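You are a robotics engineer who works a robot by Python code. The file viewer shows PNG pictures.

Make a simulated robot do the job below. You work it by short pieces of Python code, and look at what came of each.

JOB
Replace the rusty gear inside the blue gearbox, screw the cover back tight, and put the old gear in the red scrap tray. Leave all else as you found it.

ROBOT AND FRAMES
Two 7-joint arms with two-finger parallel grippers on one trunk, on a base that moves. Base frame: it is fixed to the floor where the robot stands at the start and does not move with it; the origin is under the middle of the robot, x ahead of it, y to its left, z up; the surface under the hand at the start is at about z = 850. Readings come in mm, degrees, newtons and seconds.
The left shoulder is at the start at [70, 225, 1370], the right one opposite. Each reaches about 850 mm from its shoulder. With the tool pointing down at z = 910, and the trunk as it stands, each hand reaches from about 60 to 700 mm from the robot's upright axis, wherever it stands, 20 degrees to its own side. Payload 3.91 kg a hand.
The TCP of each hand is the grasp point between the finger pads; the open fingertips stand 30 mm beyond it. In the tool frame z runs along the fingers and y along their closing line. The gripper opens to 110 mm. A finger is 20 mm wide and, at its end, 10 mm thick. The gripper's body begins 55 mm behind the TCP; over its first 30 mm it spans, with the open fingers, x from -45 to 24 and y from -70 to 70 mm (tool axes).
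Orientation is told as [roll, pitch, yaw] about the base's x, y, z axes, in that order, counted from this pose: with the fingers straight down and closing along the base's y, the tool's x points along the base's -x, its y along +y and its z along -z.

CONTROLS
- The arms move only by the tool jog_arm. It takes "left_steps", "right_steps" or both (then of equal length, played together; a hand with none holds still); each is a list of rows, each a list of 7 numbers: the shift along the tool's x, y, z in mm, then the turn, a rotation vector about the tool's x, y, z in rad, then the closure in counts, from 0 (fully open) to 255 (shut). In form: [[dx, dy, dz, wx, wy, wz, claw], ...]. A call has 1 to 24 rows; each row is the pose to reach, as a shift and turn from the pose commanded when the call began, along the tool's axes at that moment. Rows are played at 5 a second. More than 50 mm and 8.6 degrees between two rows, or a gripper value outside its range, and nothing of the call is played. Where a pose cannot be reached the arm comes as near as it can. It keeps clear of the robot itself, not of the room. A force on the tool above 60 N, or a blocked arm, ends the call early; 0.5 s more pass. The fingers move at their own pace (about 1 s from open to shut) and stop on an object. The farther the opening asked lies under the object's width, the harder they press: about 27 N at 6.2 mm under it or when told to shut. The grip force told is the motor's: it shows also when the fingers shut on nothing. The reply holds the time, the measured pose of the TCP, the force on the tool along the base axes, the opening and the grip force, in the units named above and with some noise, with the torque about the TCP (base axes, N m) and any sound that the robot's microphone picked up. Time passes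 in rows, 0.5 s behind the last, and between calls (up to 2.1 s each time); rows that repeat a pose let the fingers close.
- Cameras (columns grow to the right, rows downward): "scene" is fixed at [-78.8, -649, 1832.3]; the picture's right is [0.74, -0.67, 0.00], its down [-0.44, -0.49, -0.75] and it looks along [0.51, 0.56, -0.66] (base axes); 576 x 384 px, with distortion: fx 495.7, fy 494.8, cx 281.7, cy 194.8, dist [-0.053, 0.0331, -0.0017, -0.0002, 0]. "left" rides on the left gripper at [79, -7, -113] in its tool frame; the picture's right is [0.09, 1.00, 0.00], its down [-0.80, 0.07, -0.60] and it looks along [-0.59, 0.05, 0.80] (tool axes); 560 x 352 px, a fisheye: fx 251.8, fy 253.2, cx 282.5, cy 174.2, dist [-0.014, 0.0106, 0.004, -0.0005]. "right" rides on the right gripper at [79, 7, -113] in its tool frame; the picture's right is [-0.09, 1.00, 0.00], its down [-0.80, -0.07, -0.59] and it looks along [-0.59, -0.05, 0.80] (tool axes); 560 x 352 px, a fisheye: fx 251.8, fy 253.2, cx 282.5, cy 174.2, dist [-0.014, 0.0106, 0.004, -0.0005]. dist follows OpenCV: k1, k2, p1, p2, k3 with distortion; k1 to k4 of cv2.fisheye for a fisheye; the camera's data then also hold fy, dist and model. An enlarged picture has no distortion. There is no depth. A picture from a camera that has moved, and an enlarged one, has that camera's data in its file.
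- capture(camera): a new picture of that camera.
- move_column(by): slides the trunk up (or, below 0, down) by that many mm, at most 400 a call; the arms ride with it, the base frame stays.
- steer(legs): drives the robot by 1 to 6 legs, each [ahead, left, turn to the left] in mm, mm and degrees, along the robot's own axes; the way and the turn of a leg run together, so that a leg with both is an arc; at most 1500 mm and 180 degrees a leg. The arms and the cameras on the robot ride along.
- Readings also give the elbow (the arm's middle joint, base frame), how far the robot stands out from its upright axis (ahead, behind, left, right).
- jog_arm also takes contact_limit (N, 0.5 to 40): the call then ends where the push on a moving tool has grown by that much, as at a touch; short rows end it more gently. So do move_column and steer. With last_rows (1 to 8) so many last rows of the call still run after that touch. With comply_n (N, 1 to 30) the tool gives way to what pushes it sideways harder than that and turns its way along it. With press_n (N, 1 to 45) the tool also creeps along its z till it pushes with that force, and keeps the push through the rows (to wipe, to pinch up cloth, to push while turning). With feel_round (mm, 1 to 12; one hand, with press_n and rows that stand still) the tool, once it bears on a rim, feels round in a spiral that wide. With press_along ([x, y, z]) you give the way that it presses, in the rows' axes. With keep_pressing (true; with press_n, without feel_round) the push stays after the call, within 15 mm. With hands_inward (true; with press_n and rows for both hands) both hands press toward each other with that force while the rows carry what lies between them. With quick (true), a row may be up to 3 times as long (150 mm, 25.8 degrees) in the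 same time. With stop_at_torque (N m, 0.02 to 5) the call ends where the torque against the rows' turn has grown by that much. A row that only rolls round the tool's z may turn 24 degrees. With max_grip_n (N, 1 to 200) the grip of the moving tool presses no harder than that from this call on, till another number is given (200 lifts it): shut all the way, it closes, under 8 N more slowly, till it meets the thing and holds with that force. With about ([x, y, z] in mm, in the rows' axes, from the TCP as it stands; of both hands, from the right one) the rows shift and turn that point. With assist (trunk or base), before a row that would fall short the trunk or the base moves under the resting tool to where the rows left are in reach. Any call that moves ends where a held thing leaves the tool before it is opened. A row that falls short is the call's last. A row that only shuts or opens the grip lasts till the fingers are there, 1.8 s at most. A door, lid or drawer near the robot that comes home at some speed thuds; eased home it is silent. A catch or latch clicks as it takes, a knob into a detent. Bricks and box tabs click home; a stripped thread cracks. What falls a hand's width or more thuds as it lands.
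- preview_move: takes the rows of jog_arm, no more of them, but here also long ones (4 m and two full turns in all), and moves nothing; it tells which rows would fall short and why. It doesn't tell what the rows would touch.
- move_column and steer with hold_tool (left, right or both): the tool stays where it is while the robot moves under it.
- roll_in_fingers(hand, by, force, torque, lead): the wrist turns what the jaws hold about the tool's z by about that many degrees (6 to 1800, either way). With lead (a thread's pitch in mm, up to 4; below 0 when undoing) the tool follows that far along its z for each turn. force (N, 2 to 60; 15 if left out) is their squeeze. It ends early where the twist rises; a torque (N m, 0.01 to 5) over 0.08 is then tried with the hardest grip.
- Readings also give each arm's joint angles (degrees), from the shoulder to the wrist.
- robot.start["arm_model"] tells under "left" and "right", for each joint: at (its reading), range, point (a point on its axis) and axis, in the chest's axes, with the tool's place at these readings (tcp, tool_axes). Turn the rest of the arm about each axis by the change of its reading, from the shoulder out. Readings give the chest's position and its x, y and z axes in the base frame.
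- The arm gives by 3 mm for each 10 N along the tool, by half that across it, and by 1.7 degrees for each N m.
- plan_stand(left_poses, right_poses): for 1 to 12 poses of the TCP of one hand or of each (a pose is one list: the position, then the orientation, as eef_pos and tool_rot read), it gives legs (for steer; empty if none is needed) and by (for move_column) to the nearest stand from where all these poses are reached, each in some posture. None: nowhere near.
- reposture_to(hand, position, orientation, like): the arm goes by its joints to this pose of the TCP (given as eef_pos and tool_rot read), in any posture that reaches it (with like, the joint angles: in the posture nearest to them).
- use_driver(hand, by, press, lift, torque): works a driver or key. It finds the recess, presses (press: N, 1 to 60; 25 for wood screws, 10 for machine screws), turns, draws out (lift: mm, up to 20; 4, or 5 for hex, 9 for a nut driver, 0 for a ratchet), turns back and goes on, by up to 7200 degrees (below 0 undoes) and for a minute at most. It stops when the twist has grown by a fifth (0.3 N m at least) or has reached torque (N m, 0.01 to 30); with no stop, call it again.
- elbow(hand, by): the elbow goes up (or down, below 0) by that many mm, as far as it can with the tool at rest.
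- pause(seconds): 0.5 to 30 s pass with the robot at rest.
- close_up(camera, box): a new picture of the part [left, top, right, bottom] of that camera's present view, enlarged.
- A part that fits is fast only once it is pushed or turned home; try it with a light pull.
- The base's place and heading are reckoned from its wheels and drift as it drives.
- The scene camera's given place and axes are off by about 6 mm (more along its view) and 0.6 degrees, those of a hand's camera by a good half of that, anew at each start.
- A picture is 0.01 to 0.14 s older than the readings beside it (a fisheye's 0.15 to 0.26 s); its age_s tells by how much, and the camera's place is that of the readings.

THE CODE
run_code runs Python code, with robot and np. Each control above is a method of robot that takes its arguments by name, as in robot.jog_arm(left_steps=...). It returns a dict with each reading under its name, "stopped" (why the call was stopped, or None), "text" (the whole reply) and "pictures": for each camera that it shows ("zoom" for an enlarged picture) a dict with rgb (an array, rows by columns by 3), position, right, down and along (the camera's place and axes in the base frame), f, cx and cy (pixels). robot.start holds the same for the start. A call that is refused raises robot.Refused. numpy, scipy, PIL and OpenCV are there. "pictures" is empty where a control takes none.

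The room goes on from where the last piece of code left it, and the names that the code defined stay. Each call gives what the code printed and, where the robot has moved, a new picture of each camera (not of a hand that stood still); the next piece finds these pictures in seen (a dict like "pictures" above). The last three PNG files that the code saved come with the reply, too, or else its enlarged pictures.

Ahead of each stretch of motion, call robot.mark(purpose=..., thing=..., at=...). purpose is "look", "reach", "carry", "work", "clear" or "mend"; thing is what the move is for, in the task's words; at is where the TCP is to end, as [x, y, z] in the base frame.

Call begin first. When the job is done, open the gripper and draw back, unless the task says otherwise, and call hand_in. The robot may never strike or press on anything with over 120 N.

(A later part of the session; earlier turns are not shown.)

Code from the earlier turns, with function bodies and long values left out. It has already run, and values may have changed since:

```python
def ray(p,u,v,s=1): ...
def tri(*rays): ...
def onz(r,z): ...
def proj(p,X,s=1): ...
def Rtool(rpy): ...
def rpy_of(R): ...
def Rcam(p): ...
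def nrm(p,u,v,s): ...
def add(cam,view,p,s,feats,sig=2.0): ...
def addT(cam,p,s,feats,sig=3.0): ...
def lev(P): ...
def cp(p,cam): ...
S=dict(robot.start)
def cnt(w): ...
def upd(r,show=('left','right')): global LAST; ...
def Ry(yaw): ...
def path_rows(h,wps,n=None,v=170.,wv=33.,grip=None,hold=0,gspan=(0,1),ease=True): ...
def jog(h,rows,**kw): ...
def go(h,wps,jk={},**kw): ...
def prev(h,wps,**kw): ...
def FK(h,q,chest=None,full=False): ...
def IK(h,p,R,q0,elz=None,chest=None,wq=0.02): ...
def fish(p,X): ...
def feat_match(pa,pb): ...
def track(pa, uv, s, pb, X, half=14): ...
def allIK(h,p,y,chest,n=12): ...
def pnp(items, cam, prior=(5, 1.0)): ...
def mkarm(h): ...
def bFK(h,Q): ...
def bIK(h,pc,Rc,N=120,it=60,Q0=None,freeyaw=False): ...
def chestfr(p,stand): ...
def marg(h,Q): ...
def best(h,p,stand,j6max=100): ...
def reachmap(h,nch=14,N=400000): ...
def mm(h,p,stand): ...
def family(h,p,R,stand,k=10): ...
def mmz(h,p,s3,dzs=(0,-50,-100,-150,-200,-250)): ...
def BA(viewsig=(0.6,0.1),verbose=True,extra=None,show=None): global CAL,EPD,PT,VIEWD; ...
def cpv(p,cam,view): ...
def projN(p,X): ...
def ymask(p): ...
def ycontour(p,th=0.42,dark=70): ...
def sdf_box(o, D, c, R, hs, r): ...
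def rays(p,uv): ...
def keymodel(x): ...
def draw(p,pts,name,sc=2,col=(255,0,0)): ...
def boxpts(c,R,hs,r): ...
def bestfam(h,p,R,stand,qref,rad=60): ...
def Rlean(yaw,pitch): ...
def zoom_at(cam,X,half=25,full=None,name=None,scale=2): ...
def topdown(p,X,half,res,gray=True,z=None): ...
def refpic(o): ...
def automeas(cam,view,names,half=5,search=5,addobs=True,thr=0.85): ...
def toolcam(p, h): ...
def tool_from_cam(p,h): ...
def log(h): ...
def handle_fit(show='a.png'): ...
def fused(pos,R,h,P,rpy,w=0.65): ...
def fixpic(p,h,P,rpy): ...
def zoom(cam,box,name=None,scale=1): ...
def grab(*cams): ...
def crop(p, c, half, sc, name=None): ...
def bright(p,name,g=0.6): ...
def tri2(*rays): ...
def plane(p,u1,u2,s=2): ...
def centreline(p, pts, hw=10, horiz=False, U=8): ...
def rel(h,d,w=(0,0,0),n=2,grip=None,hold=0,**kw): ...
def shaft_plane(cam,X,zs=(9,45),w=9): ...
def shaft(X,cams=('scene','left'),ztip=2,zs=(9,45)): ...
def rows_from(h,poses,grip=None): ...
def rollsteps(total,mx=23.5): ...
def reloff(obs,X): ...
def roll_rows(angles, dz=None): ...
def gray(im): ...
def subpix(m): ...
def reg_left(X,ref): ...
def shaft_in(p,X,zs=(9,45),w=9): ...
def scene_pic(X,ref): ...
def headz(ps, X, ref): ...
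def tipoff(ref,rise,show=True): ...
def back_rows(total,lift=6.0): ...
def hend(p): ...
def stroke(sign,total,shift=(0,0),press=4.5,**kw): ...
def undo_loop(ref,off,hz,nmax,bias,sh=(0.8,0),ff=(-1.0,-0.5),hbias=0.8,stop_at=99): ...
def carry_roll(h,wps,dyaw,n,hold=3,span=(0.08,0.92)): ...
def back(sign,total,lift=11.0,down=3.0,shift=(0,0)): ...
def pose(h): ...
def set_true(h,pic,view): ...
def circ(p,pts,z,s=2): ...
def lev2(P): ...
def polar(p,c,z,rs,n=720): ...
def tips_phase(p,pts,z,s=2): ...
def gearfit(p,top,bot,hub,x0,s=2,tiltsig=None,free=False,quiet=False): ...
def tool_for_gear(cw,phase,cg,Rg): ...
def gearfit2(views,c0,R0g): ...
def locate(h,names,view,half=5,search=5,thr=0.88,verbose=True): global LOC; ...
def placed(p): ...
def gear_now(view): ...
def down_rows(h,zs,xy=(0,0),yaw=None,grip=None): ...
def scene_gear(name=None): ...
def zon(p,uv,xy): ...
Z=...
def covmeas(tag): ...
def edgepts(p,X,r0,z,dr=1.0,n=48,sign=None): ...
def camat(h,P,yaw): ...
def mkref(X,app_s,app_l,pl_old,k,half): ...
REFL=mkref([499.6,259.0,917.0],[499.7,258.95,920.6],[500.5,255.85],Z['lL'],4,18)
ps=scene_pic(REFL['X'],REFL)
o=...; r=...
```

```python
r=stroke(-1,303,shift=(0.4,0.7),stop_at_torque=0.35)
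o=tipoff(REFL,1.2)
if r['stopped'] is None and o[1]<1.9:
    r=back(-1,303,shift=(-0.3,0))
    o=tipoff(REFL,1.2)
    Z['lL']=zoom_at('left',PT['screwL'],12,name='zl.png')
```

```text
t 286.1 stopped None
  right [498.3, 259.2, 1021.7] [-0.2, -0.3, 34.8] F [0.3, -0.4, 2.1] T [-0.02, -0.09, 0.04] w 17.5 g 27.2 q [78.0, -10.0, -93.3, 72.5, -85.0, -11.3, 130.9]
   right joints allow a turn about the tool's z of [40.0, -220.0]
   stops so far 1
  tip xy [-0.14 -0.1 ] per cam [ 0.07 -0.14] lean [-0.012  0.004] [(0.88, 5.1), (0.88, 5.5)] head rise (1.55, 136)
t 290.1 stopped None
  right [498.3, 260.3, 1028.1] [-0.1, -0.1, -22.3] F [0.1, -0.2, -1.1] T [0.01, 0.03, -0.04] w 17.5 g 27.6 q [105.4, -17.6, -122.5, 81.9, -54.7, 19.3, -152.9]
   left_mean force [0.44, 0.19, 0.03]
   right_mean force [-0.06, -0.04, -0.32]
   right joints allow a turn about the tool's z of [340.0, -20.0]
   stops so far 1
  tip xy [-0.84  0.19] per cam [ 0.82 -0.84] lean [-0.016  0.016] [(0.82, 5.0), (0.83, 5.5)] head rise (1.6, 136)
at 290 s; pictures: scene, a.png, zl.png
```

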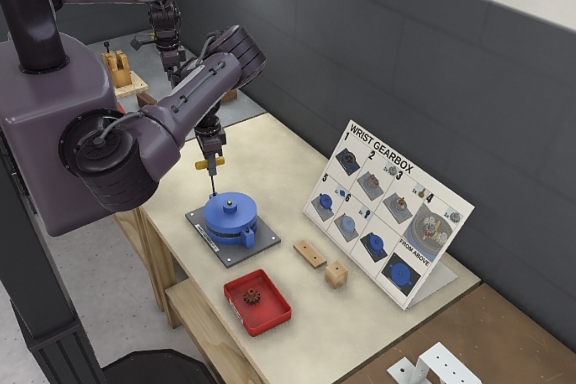

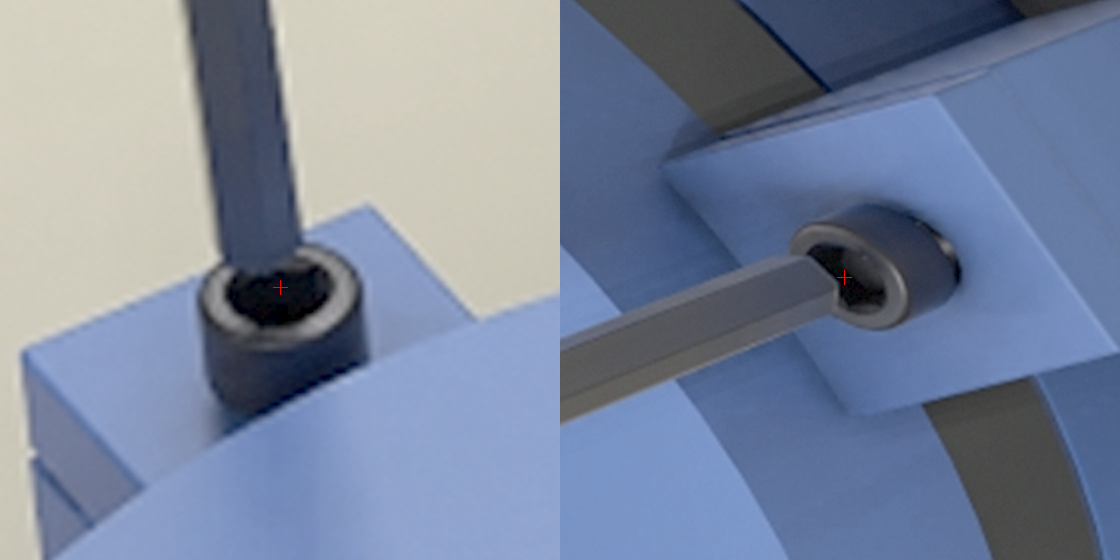

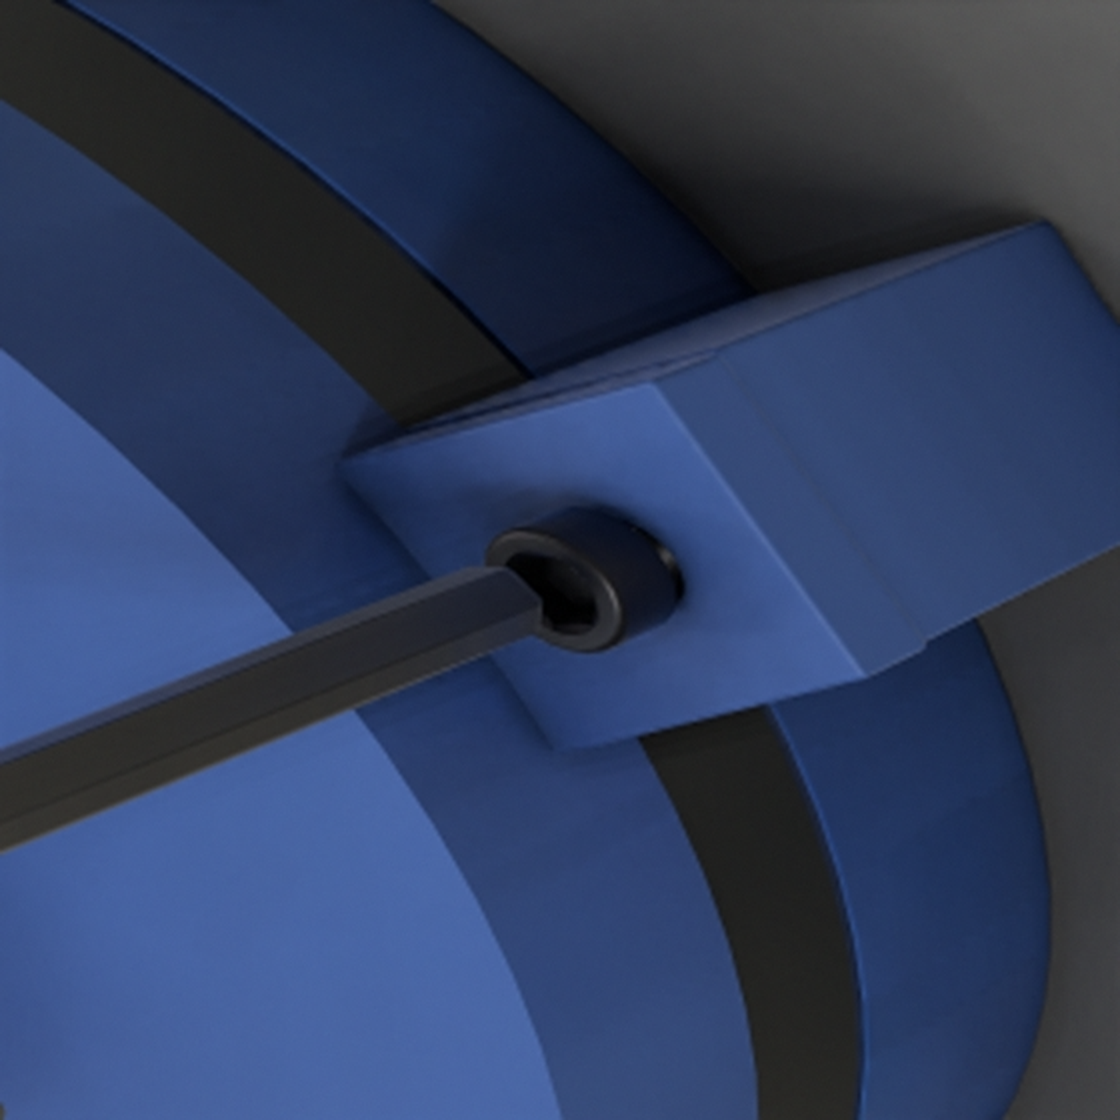

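```python
r=stroke(-1,303,shift=(0.8,-0.2),stop_at_torque=0.25)
o=tipoff(REFL,0.5)
if r['stopped'] is None and o[1]<1.1 and abs(S['right_wrist_torque'][2])<0.12:
    r=back(-1,303,shift=(-0.2,0))
    o=tipoff(REFL,0.5)
Z['lL']=zoom_at('left',PT['screwL'],12,name='zl.png')
```

```text
t 294.9 stopped None
  right [499.0, 259.2, 1019.6] [-0.1, 0.0, 34.7] F [0.5, -1.1, 2.8] T [-0.03, -0.05, -0.02] w 17.5 g 27.1 q [77.9, -10.1, -93.3, 72.1, -85.1, -11.2, 130.7]
   right joints allow a turn about the tool's z of [40.0, -220.0]
   stops so far 1
  tip xy [-0.15 -0.13] per cam [ 0.06 -0.15] lean [-0.01  -0.001] [(0.88, 5.0), (0.88, 5.5)] head rise (0.7, 136)
t 299.1 stopped None
  right [500.1, 259.6, 1026.8] [-0.1, 0.2, -22.1] F [0.3, 0.1, -0.6] T [-0.02, 0.01, -0.01] w 17.5 g 26.9 q [105.1, -17.4, -122.8, 81.7, -54.5, 19.2, -153.4]
   left_mean force [0.28, -0.27, -0.29]
   right_mean force [-0.04, 0.06, -0.55]
   right joints allow a turn about the tool's z of [340.0, -20.0]
   stops so far 1
  tip xy [ 0.57 -0.11] per cam [-0.54  0.57] lean [-0.014  0.012] [(0.82, 5.0), (0.83, 5.5)] head rise (0.7, 143)
at 299 s; pictures: scene, a.png, zl.png
```

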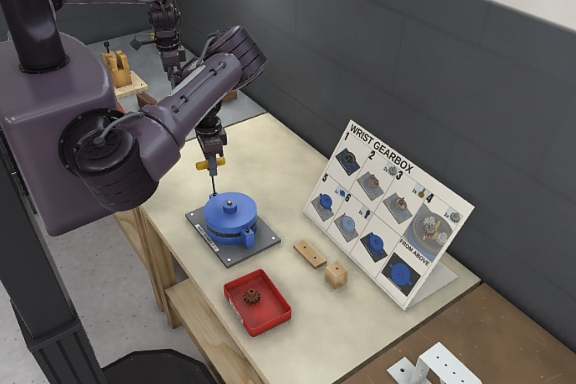

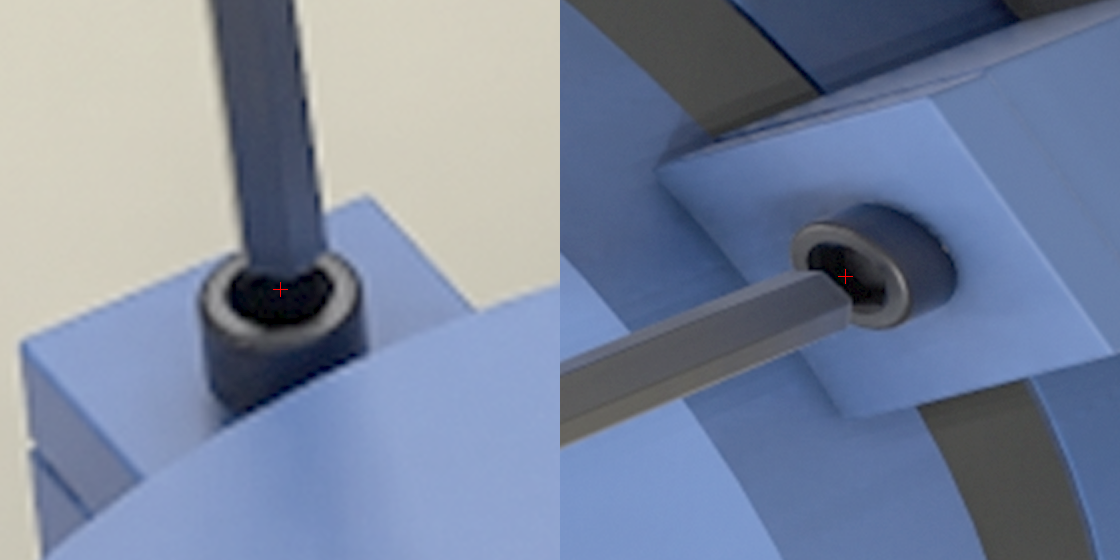

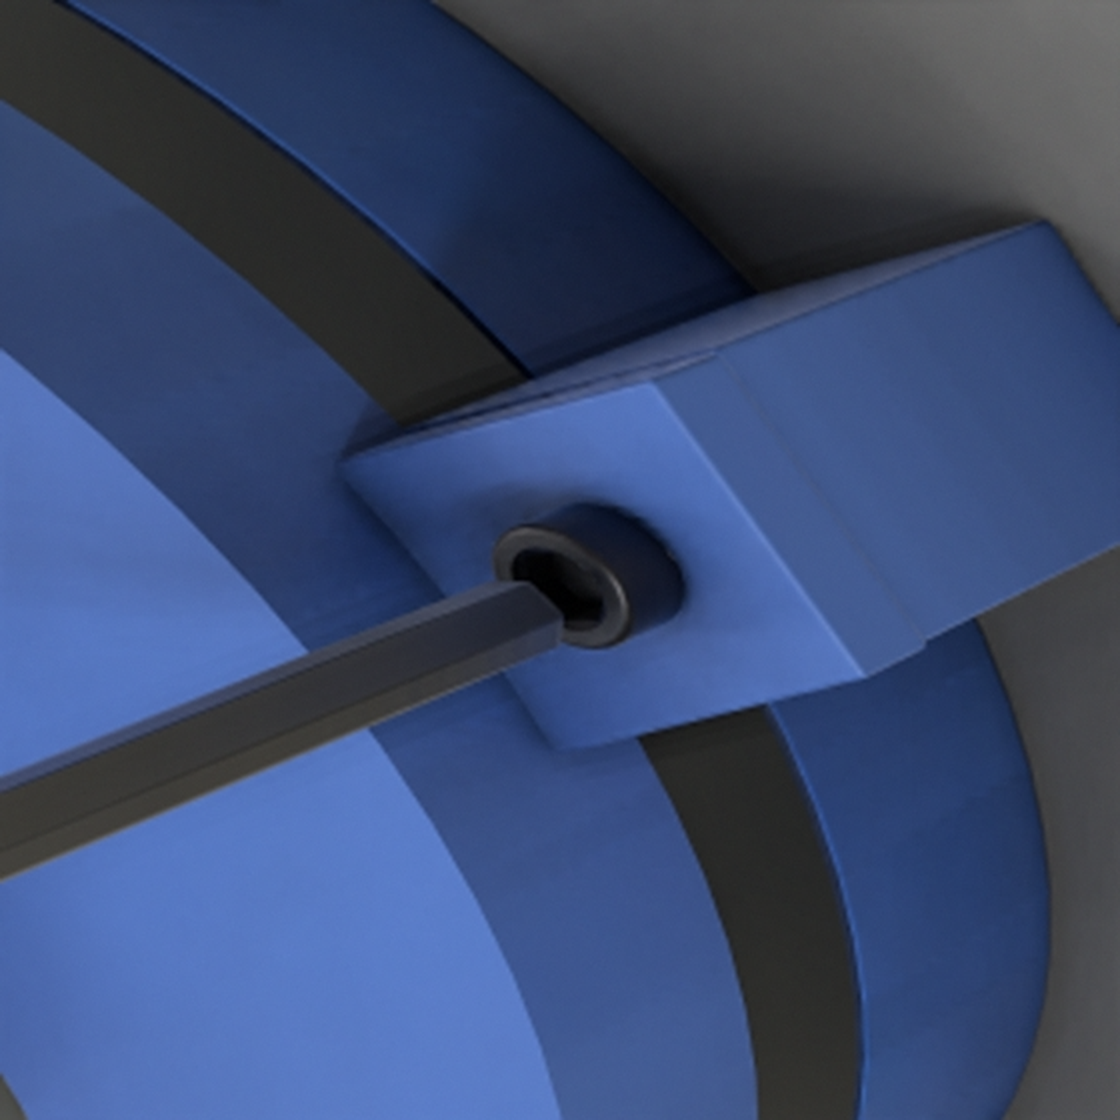

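```python
def slow(ang,shift=(0,0),press=5,**kw):
    P,Rt=pose('right'); v=Rt.T@np.r_[shift,0]
    rows=roll_rows(-np.array(ang,float))
    for i,r_ in enumerate(rows):
        k=0 if i<2 else (0.5 if i==2 else 1); r_[0:2]=[float(v[0]*k),float(v[1]*k)]
    return jog('right',rows,press_n=press,**kw)
r=slow([0,0,2,5,11]+list(11+7*np.arange(1,20)),shift=(-0.5,0.1),stop_at_torque=0.3)
print([l for l in r['text'].split('\n') if any(w in l for w in ('sound','heard','torque','stop'))])
o=tipoff(REFL,0.3)
```

```text
t 304.3 stopped None
  right [499.7, 259.3, 1019.5] [0.4, 0.2, -166.3] F [1.2, 0.9, 5.7] T [0.04, -0.11, 0.02] w 17.5 g 28.1 q [84.6, -11.2, -101.6, 74.4, -78.4, -2.9, -24.5]
   right joints allow a turn about the tool's z of [200.0, -160.0]
   stops so far 1
['left_wrist_torque: [-0.02, -0.02, -0.01]', 'right_wrist_torque: [0.04, -0.11, 0.02]', 'stops so far: 1']
  tip xy [-0.24 -0.21] per cam [ 0.09 -0.24] lean [0.018 0.014] [(0.73, 5.4), (0.79, 4.9)] head rise (0.3, 139)
at 304 s; pictures: scene, right, a.png
```

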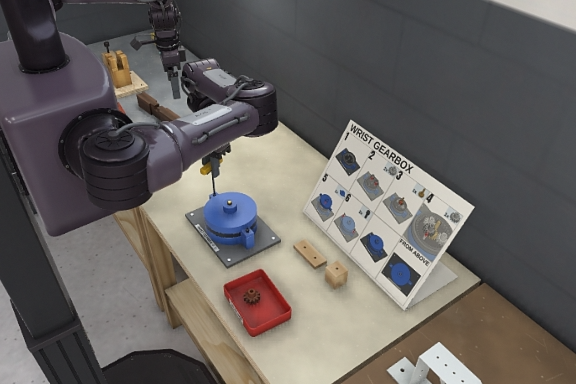

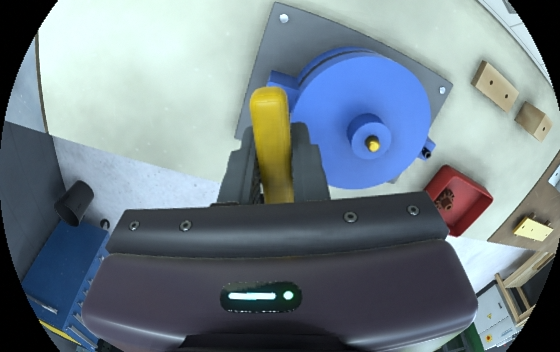

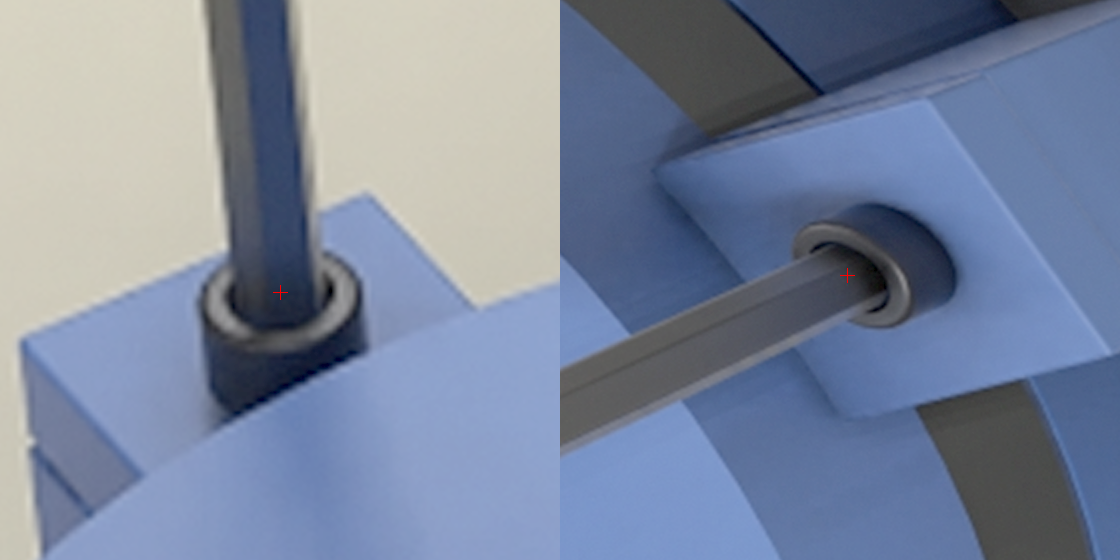

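```python
r=slow([3]+list(3+6.7*np.arange(1,24)),stop_at_torque=0.3)
print([l for l in r['text'].split('\n') if any(w in l for w in ('sound','heard','torque','stop'))])
o=tipoff(REFL,0.2)
```

```text
t 309.6 stopped None
  right [498.0, 258.4, 1019.0] [0.2, -0.1, 36.8] F [0.6, 1.0, 2.0] T [-0.01, -0.06, 0.0] w 17.5 g 27.1 q [77.5, -9.9, -93.1, 72.1, -84.9, -11.6, 128.3]
   right joints allow a turn about the tool's z of [40.0, -230.0]
   stops so far 1
['left_wrist_torque: [-0.01, 0.03, 0.0]', 'right_wrist_torque: [-0.01, -0.06, 0.0]', 'stops so far: 1']
  tip xy [-0.2  -0.39] per cam [-0.04 -0.19] lean [-0.016 -0.01 ] [(0.84, 5.0), (0.84, 5.5)] head rise (-0.1, 141)
at 310 s; pictures: scene, right, a.png
```

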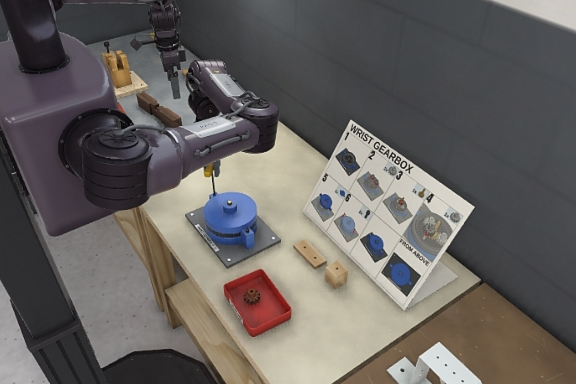

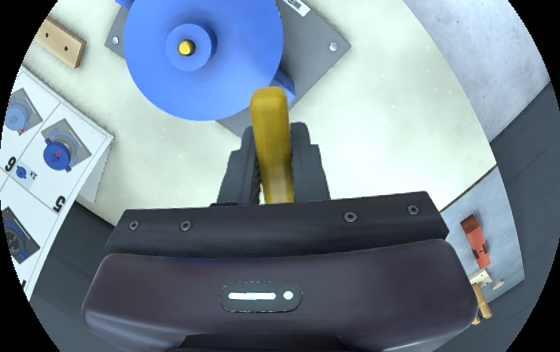

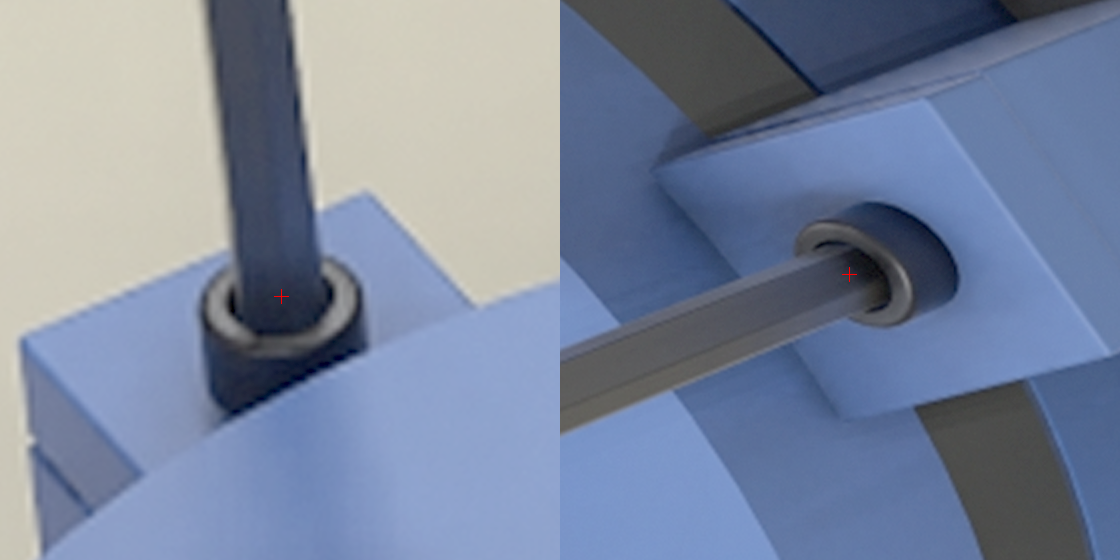

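```python
r=back(-1,182,lift=10,down=3)
o=tipoff(REFL,0.0)
Z['lL']=zoom_at('left',PT['screwL'],8,name='zl.png')
```

```text
t 312.7 stopped None
  right [498.3, 259.2, 1023.6] [-0.1, -0.1, -141.2] F [-0.3, -0.1, -0.3] T [-0.01, 0.0, -0.01] w 17.5 g 26.9 q [100.4, -15.7, -118.6, 80.0, -60.3, 15.0, -38.2]
   left_mean force [0.23, -0.08, 0.02]
   right_mean force [0.0, 0.15, -0.71]
   right joints allow a turn about the tool's z of [220.0, -50.0]
   stops so far 1
  tip xy [-0.56  0.7 ] per cam [ 0.85 -0.57] lean [0.024 0.019] [(0.78, 4.9), (0.84, 5.5)] head rise (-0.1, 118)
at 313 s; pictures: scene, right, a.png, zl.png
```

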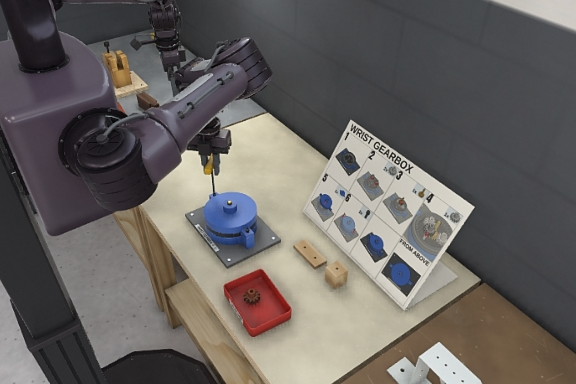

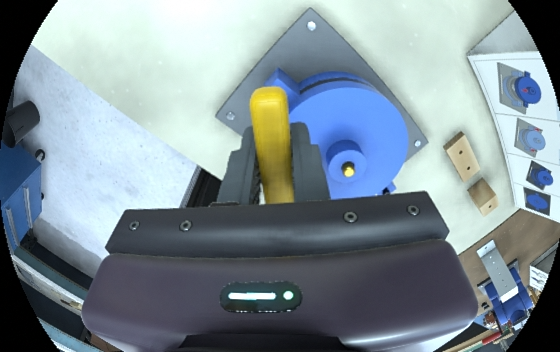

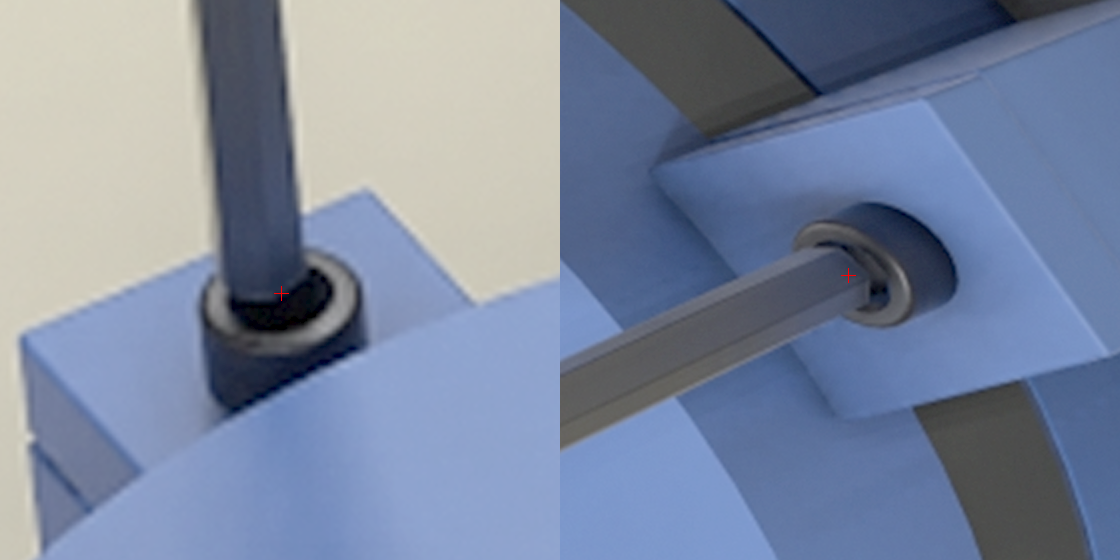

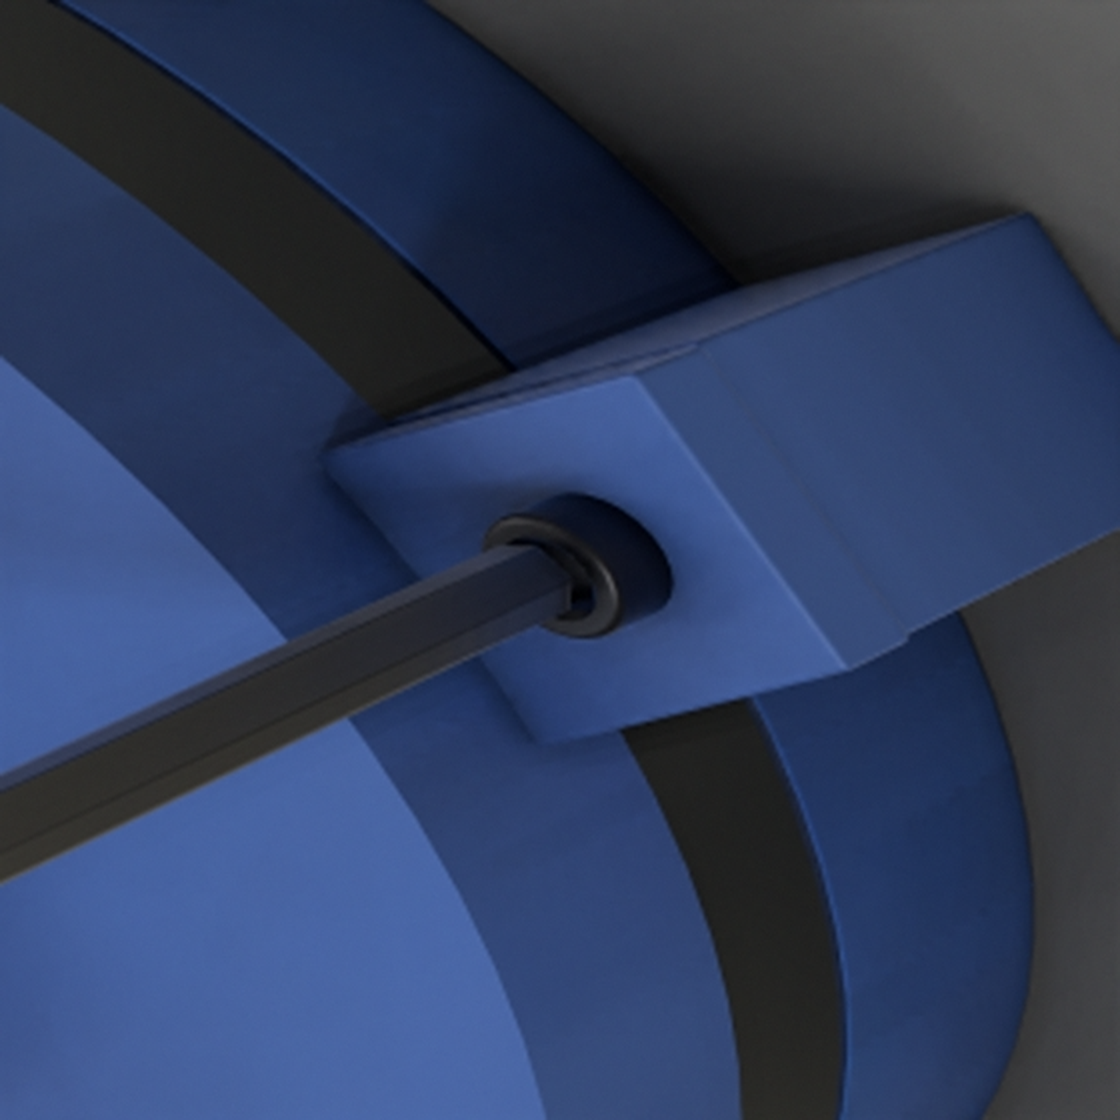

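```python
r=slow([0,0,0,2,5,9]+list(9+5.5*np.arange(1,19)),shift=(0.5,-0.6),stop_at_torque=0.3)
print([l for l in r['text'].split('\n') if any(w in l for w in ('sound','heard','torque','stop'))])
o=tipoff(REFL,0.0)
```

```text
t 316.3 stopped stopped in row 13 (right hand): the torque grew by the amount asked; the commanded pose is now the measured one
  right [499.4, 259.4, 1019.3] [0.3, -0.2, 177.7] F [-0.5, -0.1, -0.2] T [-0.05, 0.12, 0.04] w 17.3 g 27.2 q [93.5, -13.7, -112.2, 76.9, -68.4, 8.3, -2.9]
   right joints allow a turn about the tool's z of [180.0, -90.0]
   stops so far 1
   stopped in row 13 (right hand) the torque grew by the amount asked; the commanded pose is now the measured one
['left_wrist_torque: [-0.02, 0.02, 0.03]', 'right_wrist_torque: [-0.05, 0.12, 0.04]', 'stops so far: 1', 'stopped in row 13 (right hand): the torque grew by the amount asked; the commanded pose is now the measured one']
  tip xy [0.09 0.17] per cam [0.02 0.09] lean [0.018 0.002] [(0.92, 5.6), (0.92, 5.0)] head rise (-0.2, 133)
at 316 s; pictures: scene, right, a.png
```

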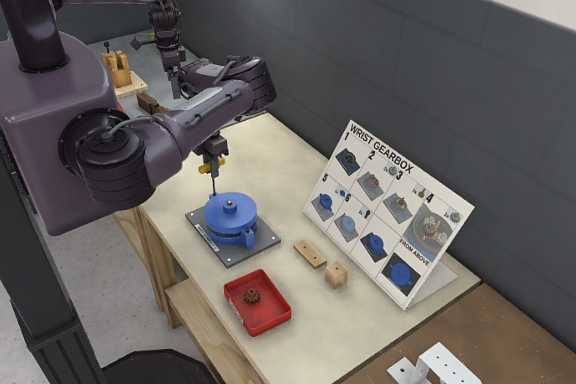

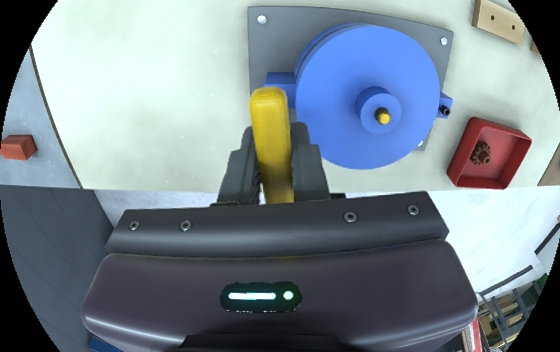

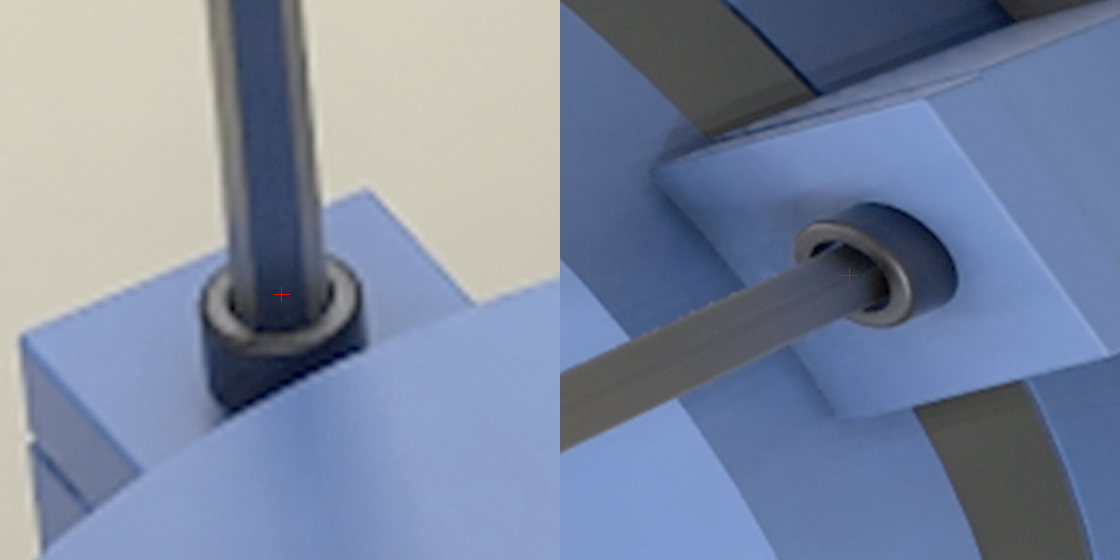

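```python
r=slow([1.5,3,4.5,6,7.5,7.5,7.5],press=5,stop_at_torque=0.9)
print([l for l in r['text'].split('\n') if any(w in l for w in ('sound','heard','torque','stop'))])
```

```text
t 317.9 stopped None
  right [498.0, 258.6, 1017.9] [0.3, 0.2, 170.8] F [-2.8, -1.1, 4.5] T [-0.07, 0.01, 0.32] w 17.3 g 26.8 q [92.5, -13.6, -111.1, 76.6, -69.6, 6.9, 3.5]
   left_mean force [-0.41, -0.11, 0.05]
   right_mean force [-2.51, -1.33, 5.05]
   right joints allow a turn about the tool's z of [170.0, -100.0]
   stops so far 1
['left_wrist_torque: [0.0, 0.02, 0.0]', 'right_wrist_torque: [-0.07, 0.01, 0.32]', 'stops so far: 1']
at 318 s; pictures: scene, right
```

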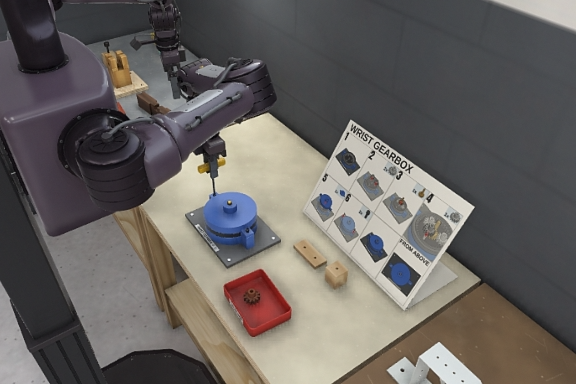

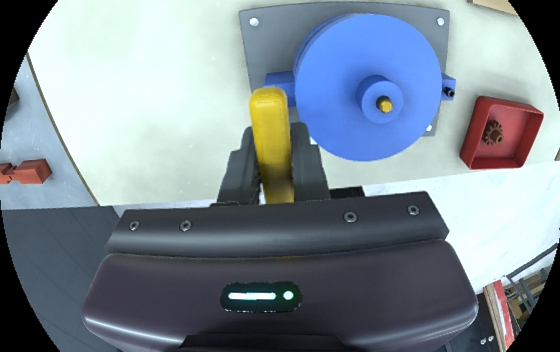

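```python
LOG=[(177.7,0.04),(170.8,0.32)]
r=slow([2,4,6,8,10,12,12,12],press=5,stop_at_torque=0.55)
print([l for l in r['text'].split('\n') if any(w in l for w in ('sound','heard','torque','stop'))])
LOG.append((S['right_tool_rot'][2],S['right_wrist_torque'][2]))
Z['h']=zoom('right',[215,75,335,215],'zr.png',1)
```

```text
t 319.6 stopped None
  right [497.8, 258.4, 1017.8] [-0.1, 0.1, 158.8] F [-2.2, -0.2, 2.0] T [-0.06, -0.07, 0.54] w 17.3 g 26.9 q [90.7, -12.6, -109.1, 76.5, -71.2, 4.7, 14.3]
   left_mean force [-0.07, 0.26, 0.1]
   right_mean force [-2.84, -0.16, 4.79]
   right joints allow a turn about the tool's z of [160.0, -110.0]
   stops so far 1
['left_wrist_torque: [0.02, -0.02, -0.02]', 'right_wrist_torque: [-0.06, -0.07, 0.54]', 'stops so far: 1']
at 320 s; pictures: scene, right, zr.png
```

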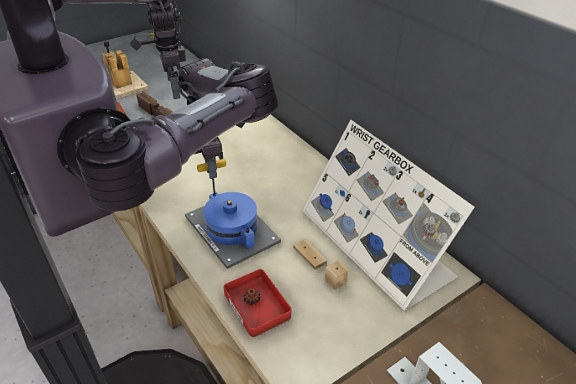

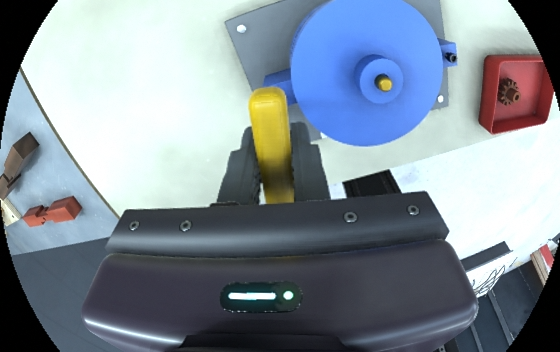

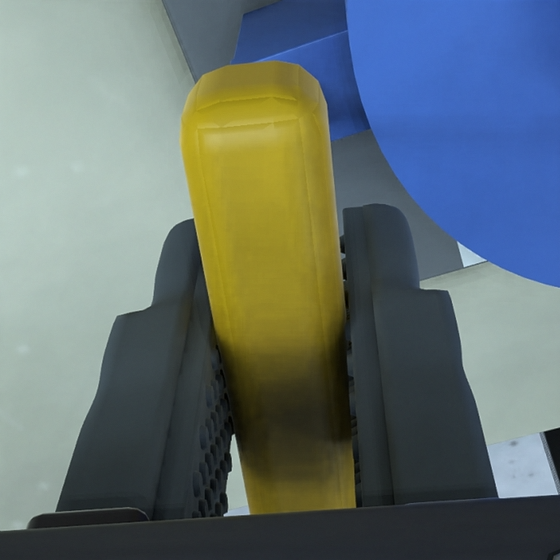

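```python
r=slow([2.5,5,7.5,10,12.5,15,17,17,17],press=5,stop_at_torque=0.45)
print([l for l in r['text'].split('\n') if any(w in l for w in ('sound','heard','torque','stop'))])
LOG.append((S['right_tool_rot'][2],S['right_wrist_torque'][2]))
Z['h']=zoom('right',[215,75,335,215],'zr.png',1)
o=tipoff(REFL,0.0)
```

```text
t 322.0 stopped None
  right [497.5, 258.9, 1017.7] [-0.2, 0.2, 142.2] F [-2.5, 1.0, 3.4] T [-0.02, -0.05, 0.57] w 17.5 g 26.6 q [88.4, -12.0, -106.4, 75.7, -73.8, 1.9, 29.4]
   left_mean force [-0.04, -0.28, -0.2]
   right_mean force [-2.04, 1.01, 4.67]
   right joints allow a turn about the tool's z of [140.0, -130.0]
   stops so far 1
['left_wrist_torque: [-0.03, 0.03, 0.04]', 'right_wrist_torque: [-0.02, -0.05, 0.57]', 'stops so far: 1']
  tip xy [0.34 0.73] per cam [0.11 0.33] lean [-0.006 -0.013] [(0.97, 5.0), (0.83, 5.5)] head rise (-0.15, 136)
at 322 s; pictures: scene, right, zr.png, a.png
```

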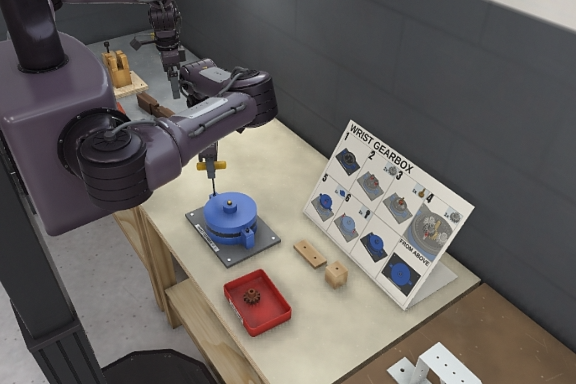

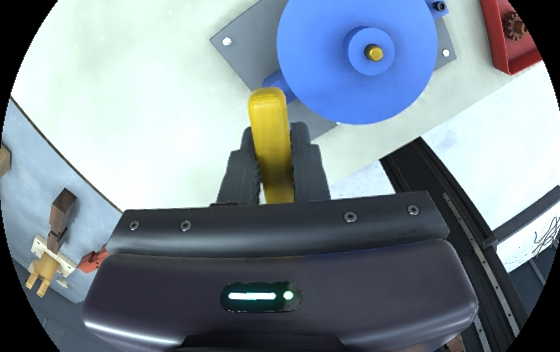

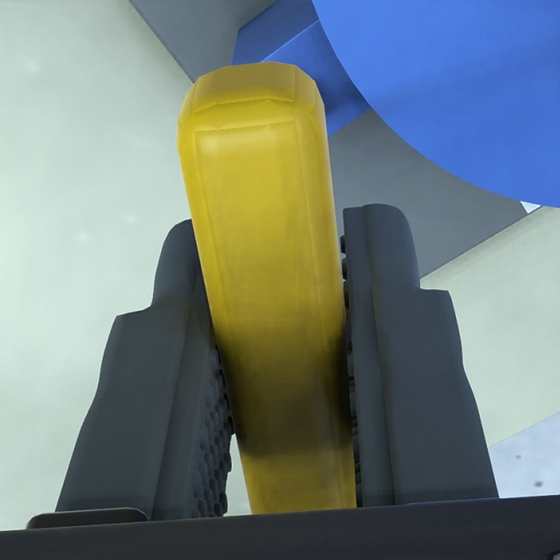

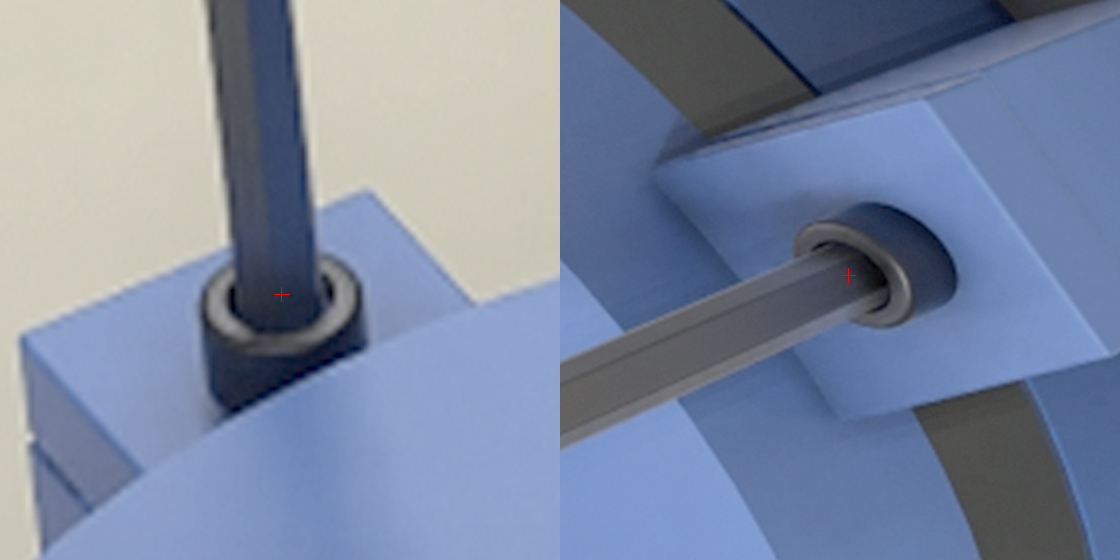

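```python
print(r['text'])
grab('left','scene')
p=cp(zoom_at('left',REFL['X'],6),'left')
c=crop(p,proj(p,REFL['X']+[0,-2.5,0]),60,9); bright(c,'a.png',0.45)
p=cp(zoom_at('scene',REFL['X'],6),'scene')
c=crop(p,proj(p,REFL['X']),35,15); bright(c,'b.png',0.45)
```

```text
clock: 322.0
left_eef_pos: [579.8, 544.2, 1134.8]
left_tool_rot: [-0.1, -0.3, -25.2]
left_force: [0.8, -0.3, -0.7]
left_mean force: [-0.04, -0.28, -0.2]
left_wrist_torque: [-0.03, 0.03, 0.04]
left_width: 107.8
left_grip_force: 0.0
left_joint angles: [123.1, 71.6, -126.2, 98.5, -83.8, 9.0, 95.8]
left_elbow: [314.1, 653.3, 1427.0]
right_eef_pos: [497.5, 258.9, 1017.7]
right_tool_rot: [-0.2, 0.2, 142.2]
right_force: [-2.5, 1.0, 3.4]
right_mean force: [-2.04, 1.01, 4.67]
right_wrist_torque: [-0.02, -0.05, 0.57]
right_width: 17.5
right_grip_force: 26.6
right_joint angles: [88.4, -12.0, -106.4, 75.7, -73.8, 1.9, 29.4]
right_elbow: [425.6, -11.7, 1363.8]
right joints allow a turn about the tool's z of: [140.0, -130.0]
trunk travel left (down, up): [-872.0, 68.0]
robot x, y, heading: [83.9, 174.4, -6.3]
stands out: [496.0, 265.0, 579.0, 287.0]
chest position: [91.6, 176.2, 1376.7]
chest axes: [[0.9934, -0.1151, -0.003], [0.1151, 0.9934, -0.0026], [0.0033, 0.0023, 1.0]]
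stops so far: 1
at 322 s; pictures: a.png, b.png
```

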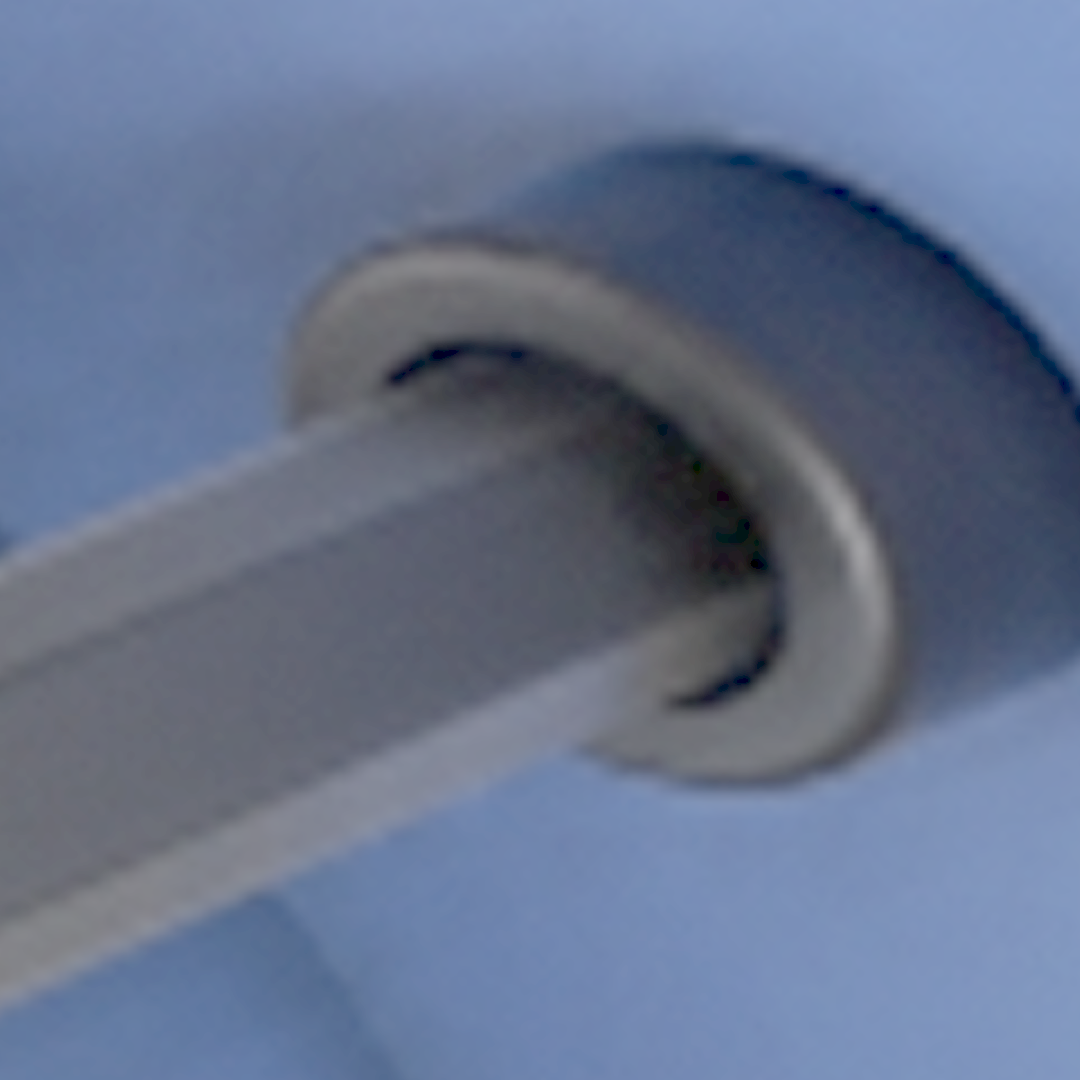

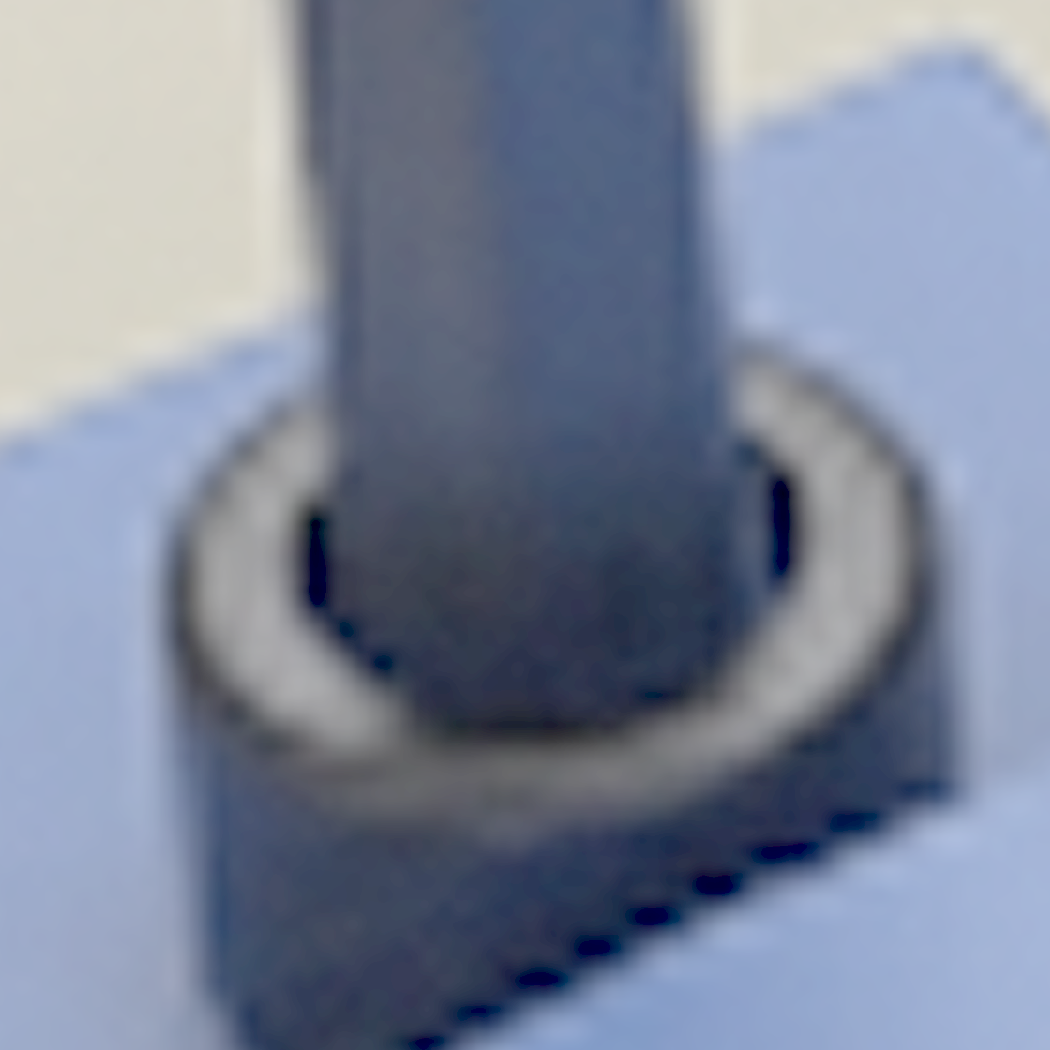

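```python
q=robot.capture(camera='right'); print([k for k in q.keys()]); print(q['text'][:600])
q=robot.preview_move(right_steps=[[0,0,0,0,0,0.1,255]]); print([k for k in q.keys()]); print(q['text'][:300])
```

```text
['stopped', 'text', 'taken', 'pictures']
taken
['stopped', 'text', 'every row is in reach', 'pictures']
every row is in reach
at 322 s; pictures: scene
```

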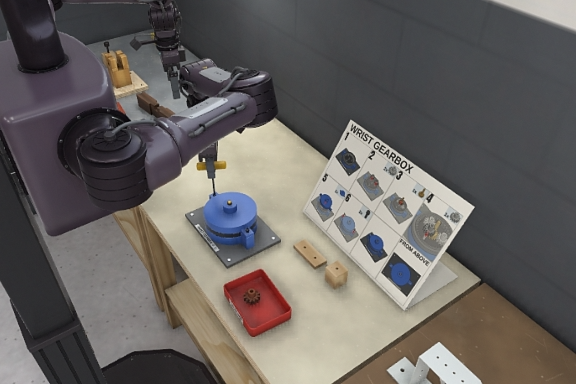

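```python
for i in range(3):
    q=robot.pause(seconds=0.5); print(q['clock'],q['right_wrist_torque'],q['right_tool_rot'],q['right_width'],q.get('right_mean force'))
upd(q,('right',))
```

```text
322.5 [0.0, -0.08, 0.59] [-0.2, 0.2, 142.2] 17.5 [-2.4, 1.06, 3.98]
323.0 [-0.01, -0.09, 0.6] [-0.2, 0.2, 142.2] 17.5 [-2.18, 1.3, 3.46]
323.5 [-0.03, -0.09, 0.57] [-0.2, 0.2, 142.2] 17.5 [-2.3, 1.2, 3.18]
t 323.5 stopped None
  right [497.6, 258.8, 1017.7] [-0.2, 0.2, 142.2] F [-1.6, 0.5, 3.8] T [-0.03, -0.09, 0.57] w 17.5 g 26.8 q [88.4, -12.0, -106.4, 75.7, -73.9, 1.9, 29.5]
   left_mean force [-0.2, -0.02, -0.19]
   right_mean force [-2.3, 1.2, 3.18]
   stops so far 1
at 324 s; pictures: scene
```

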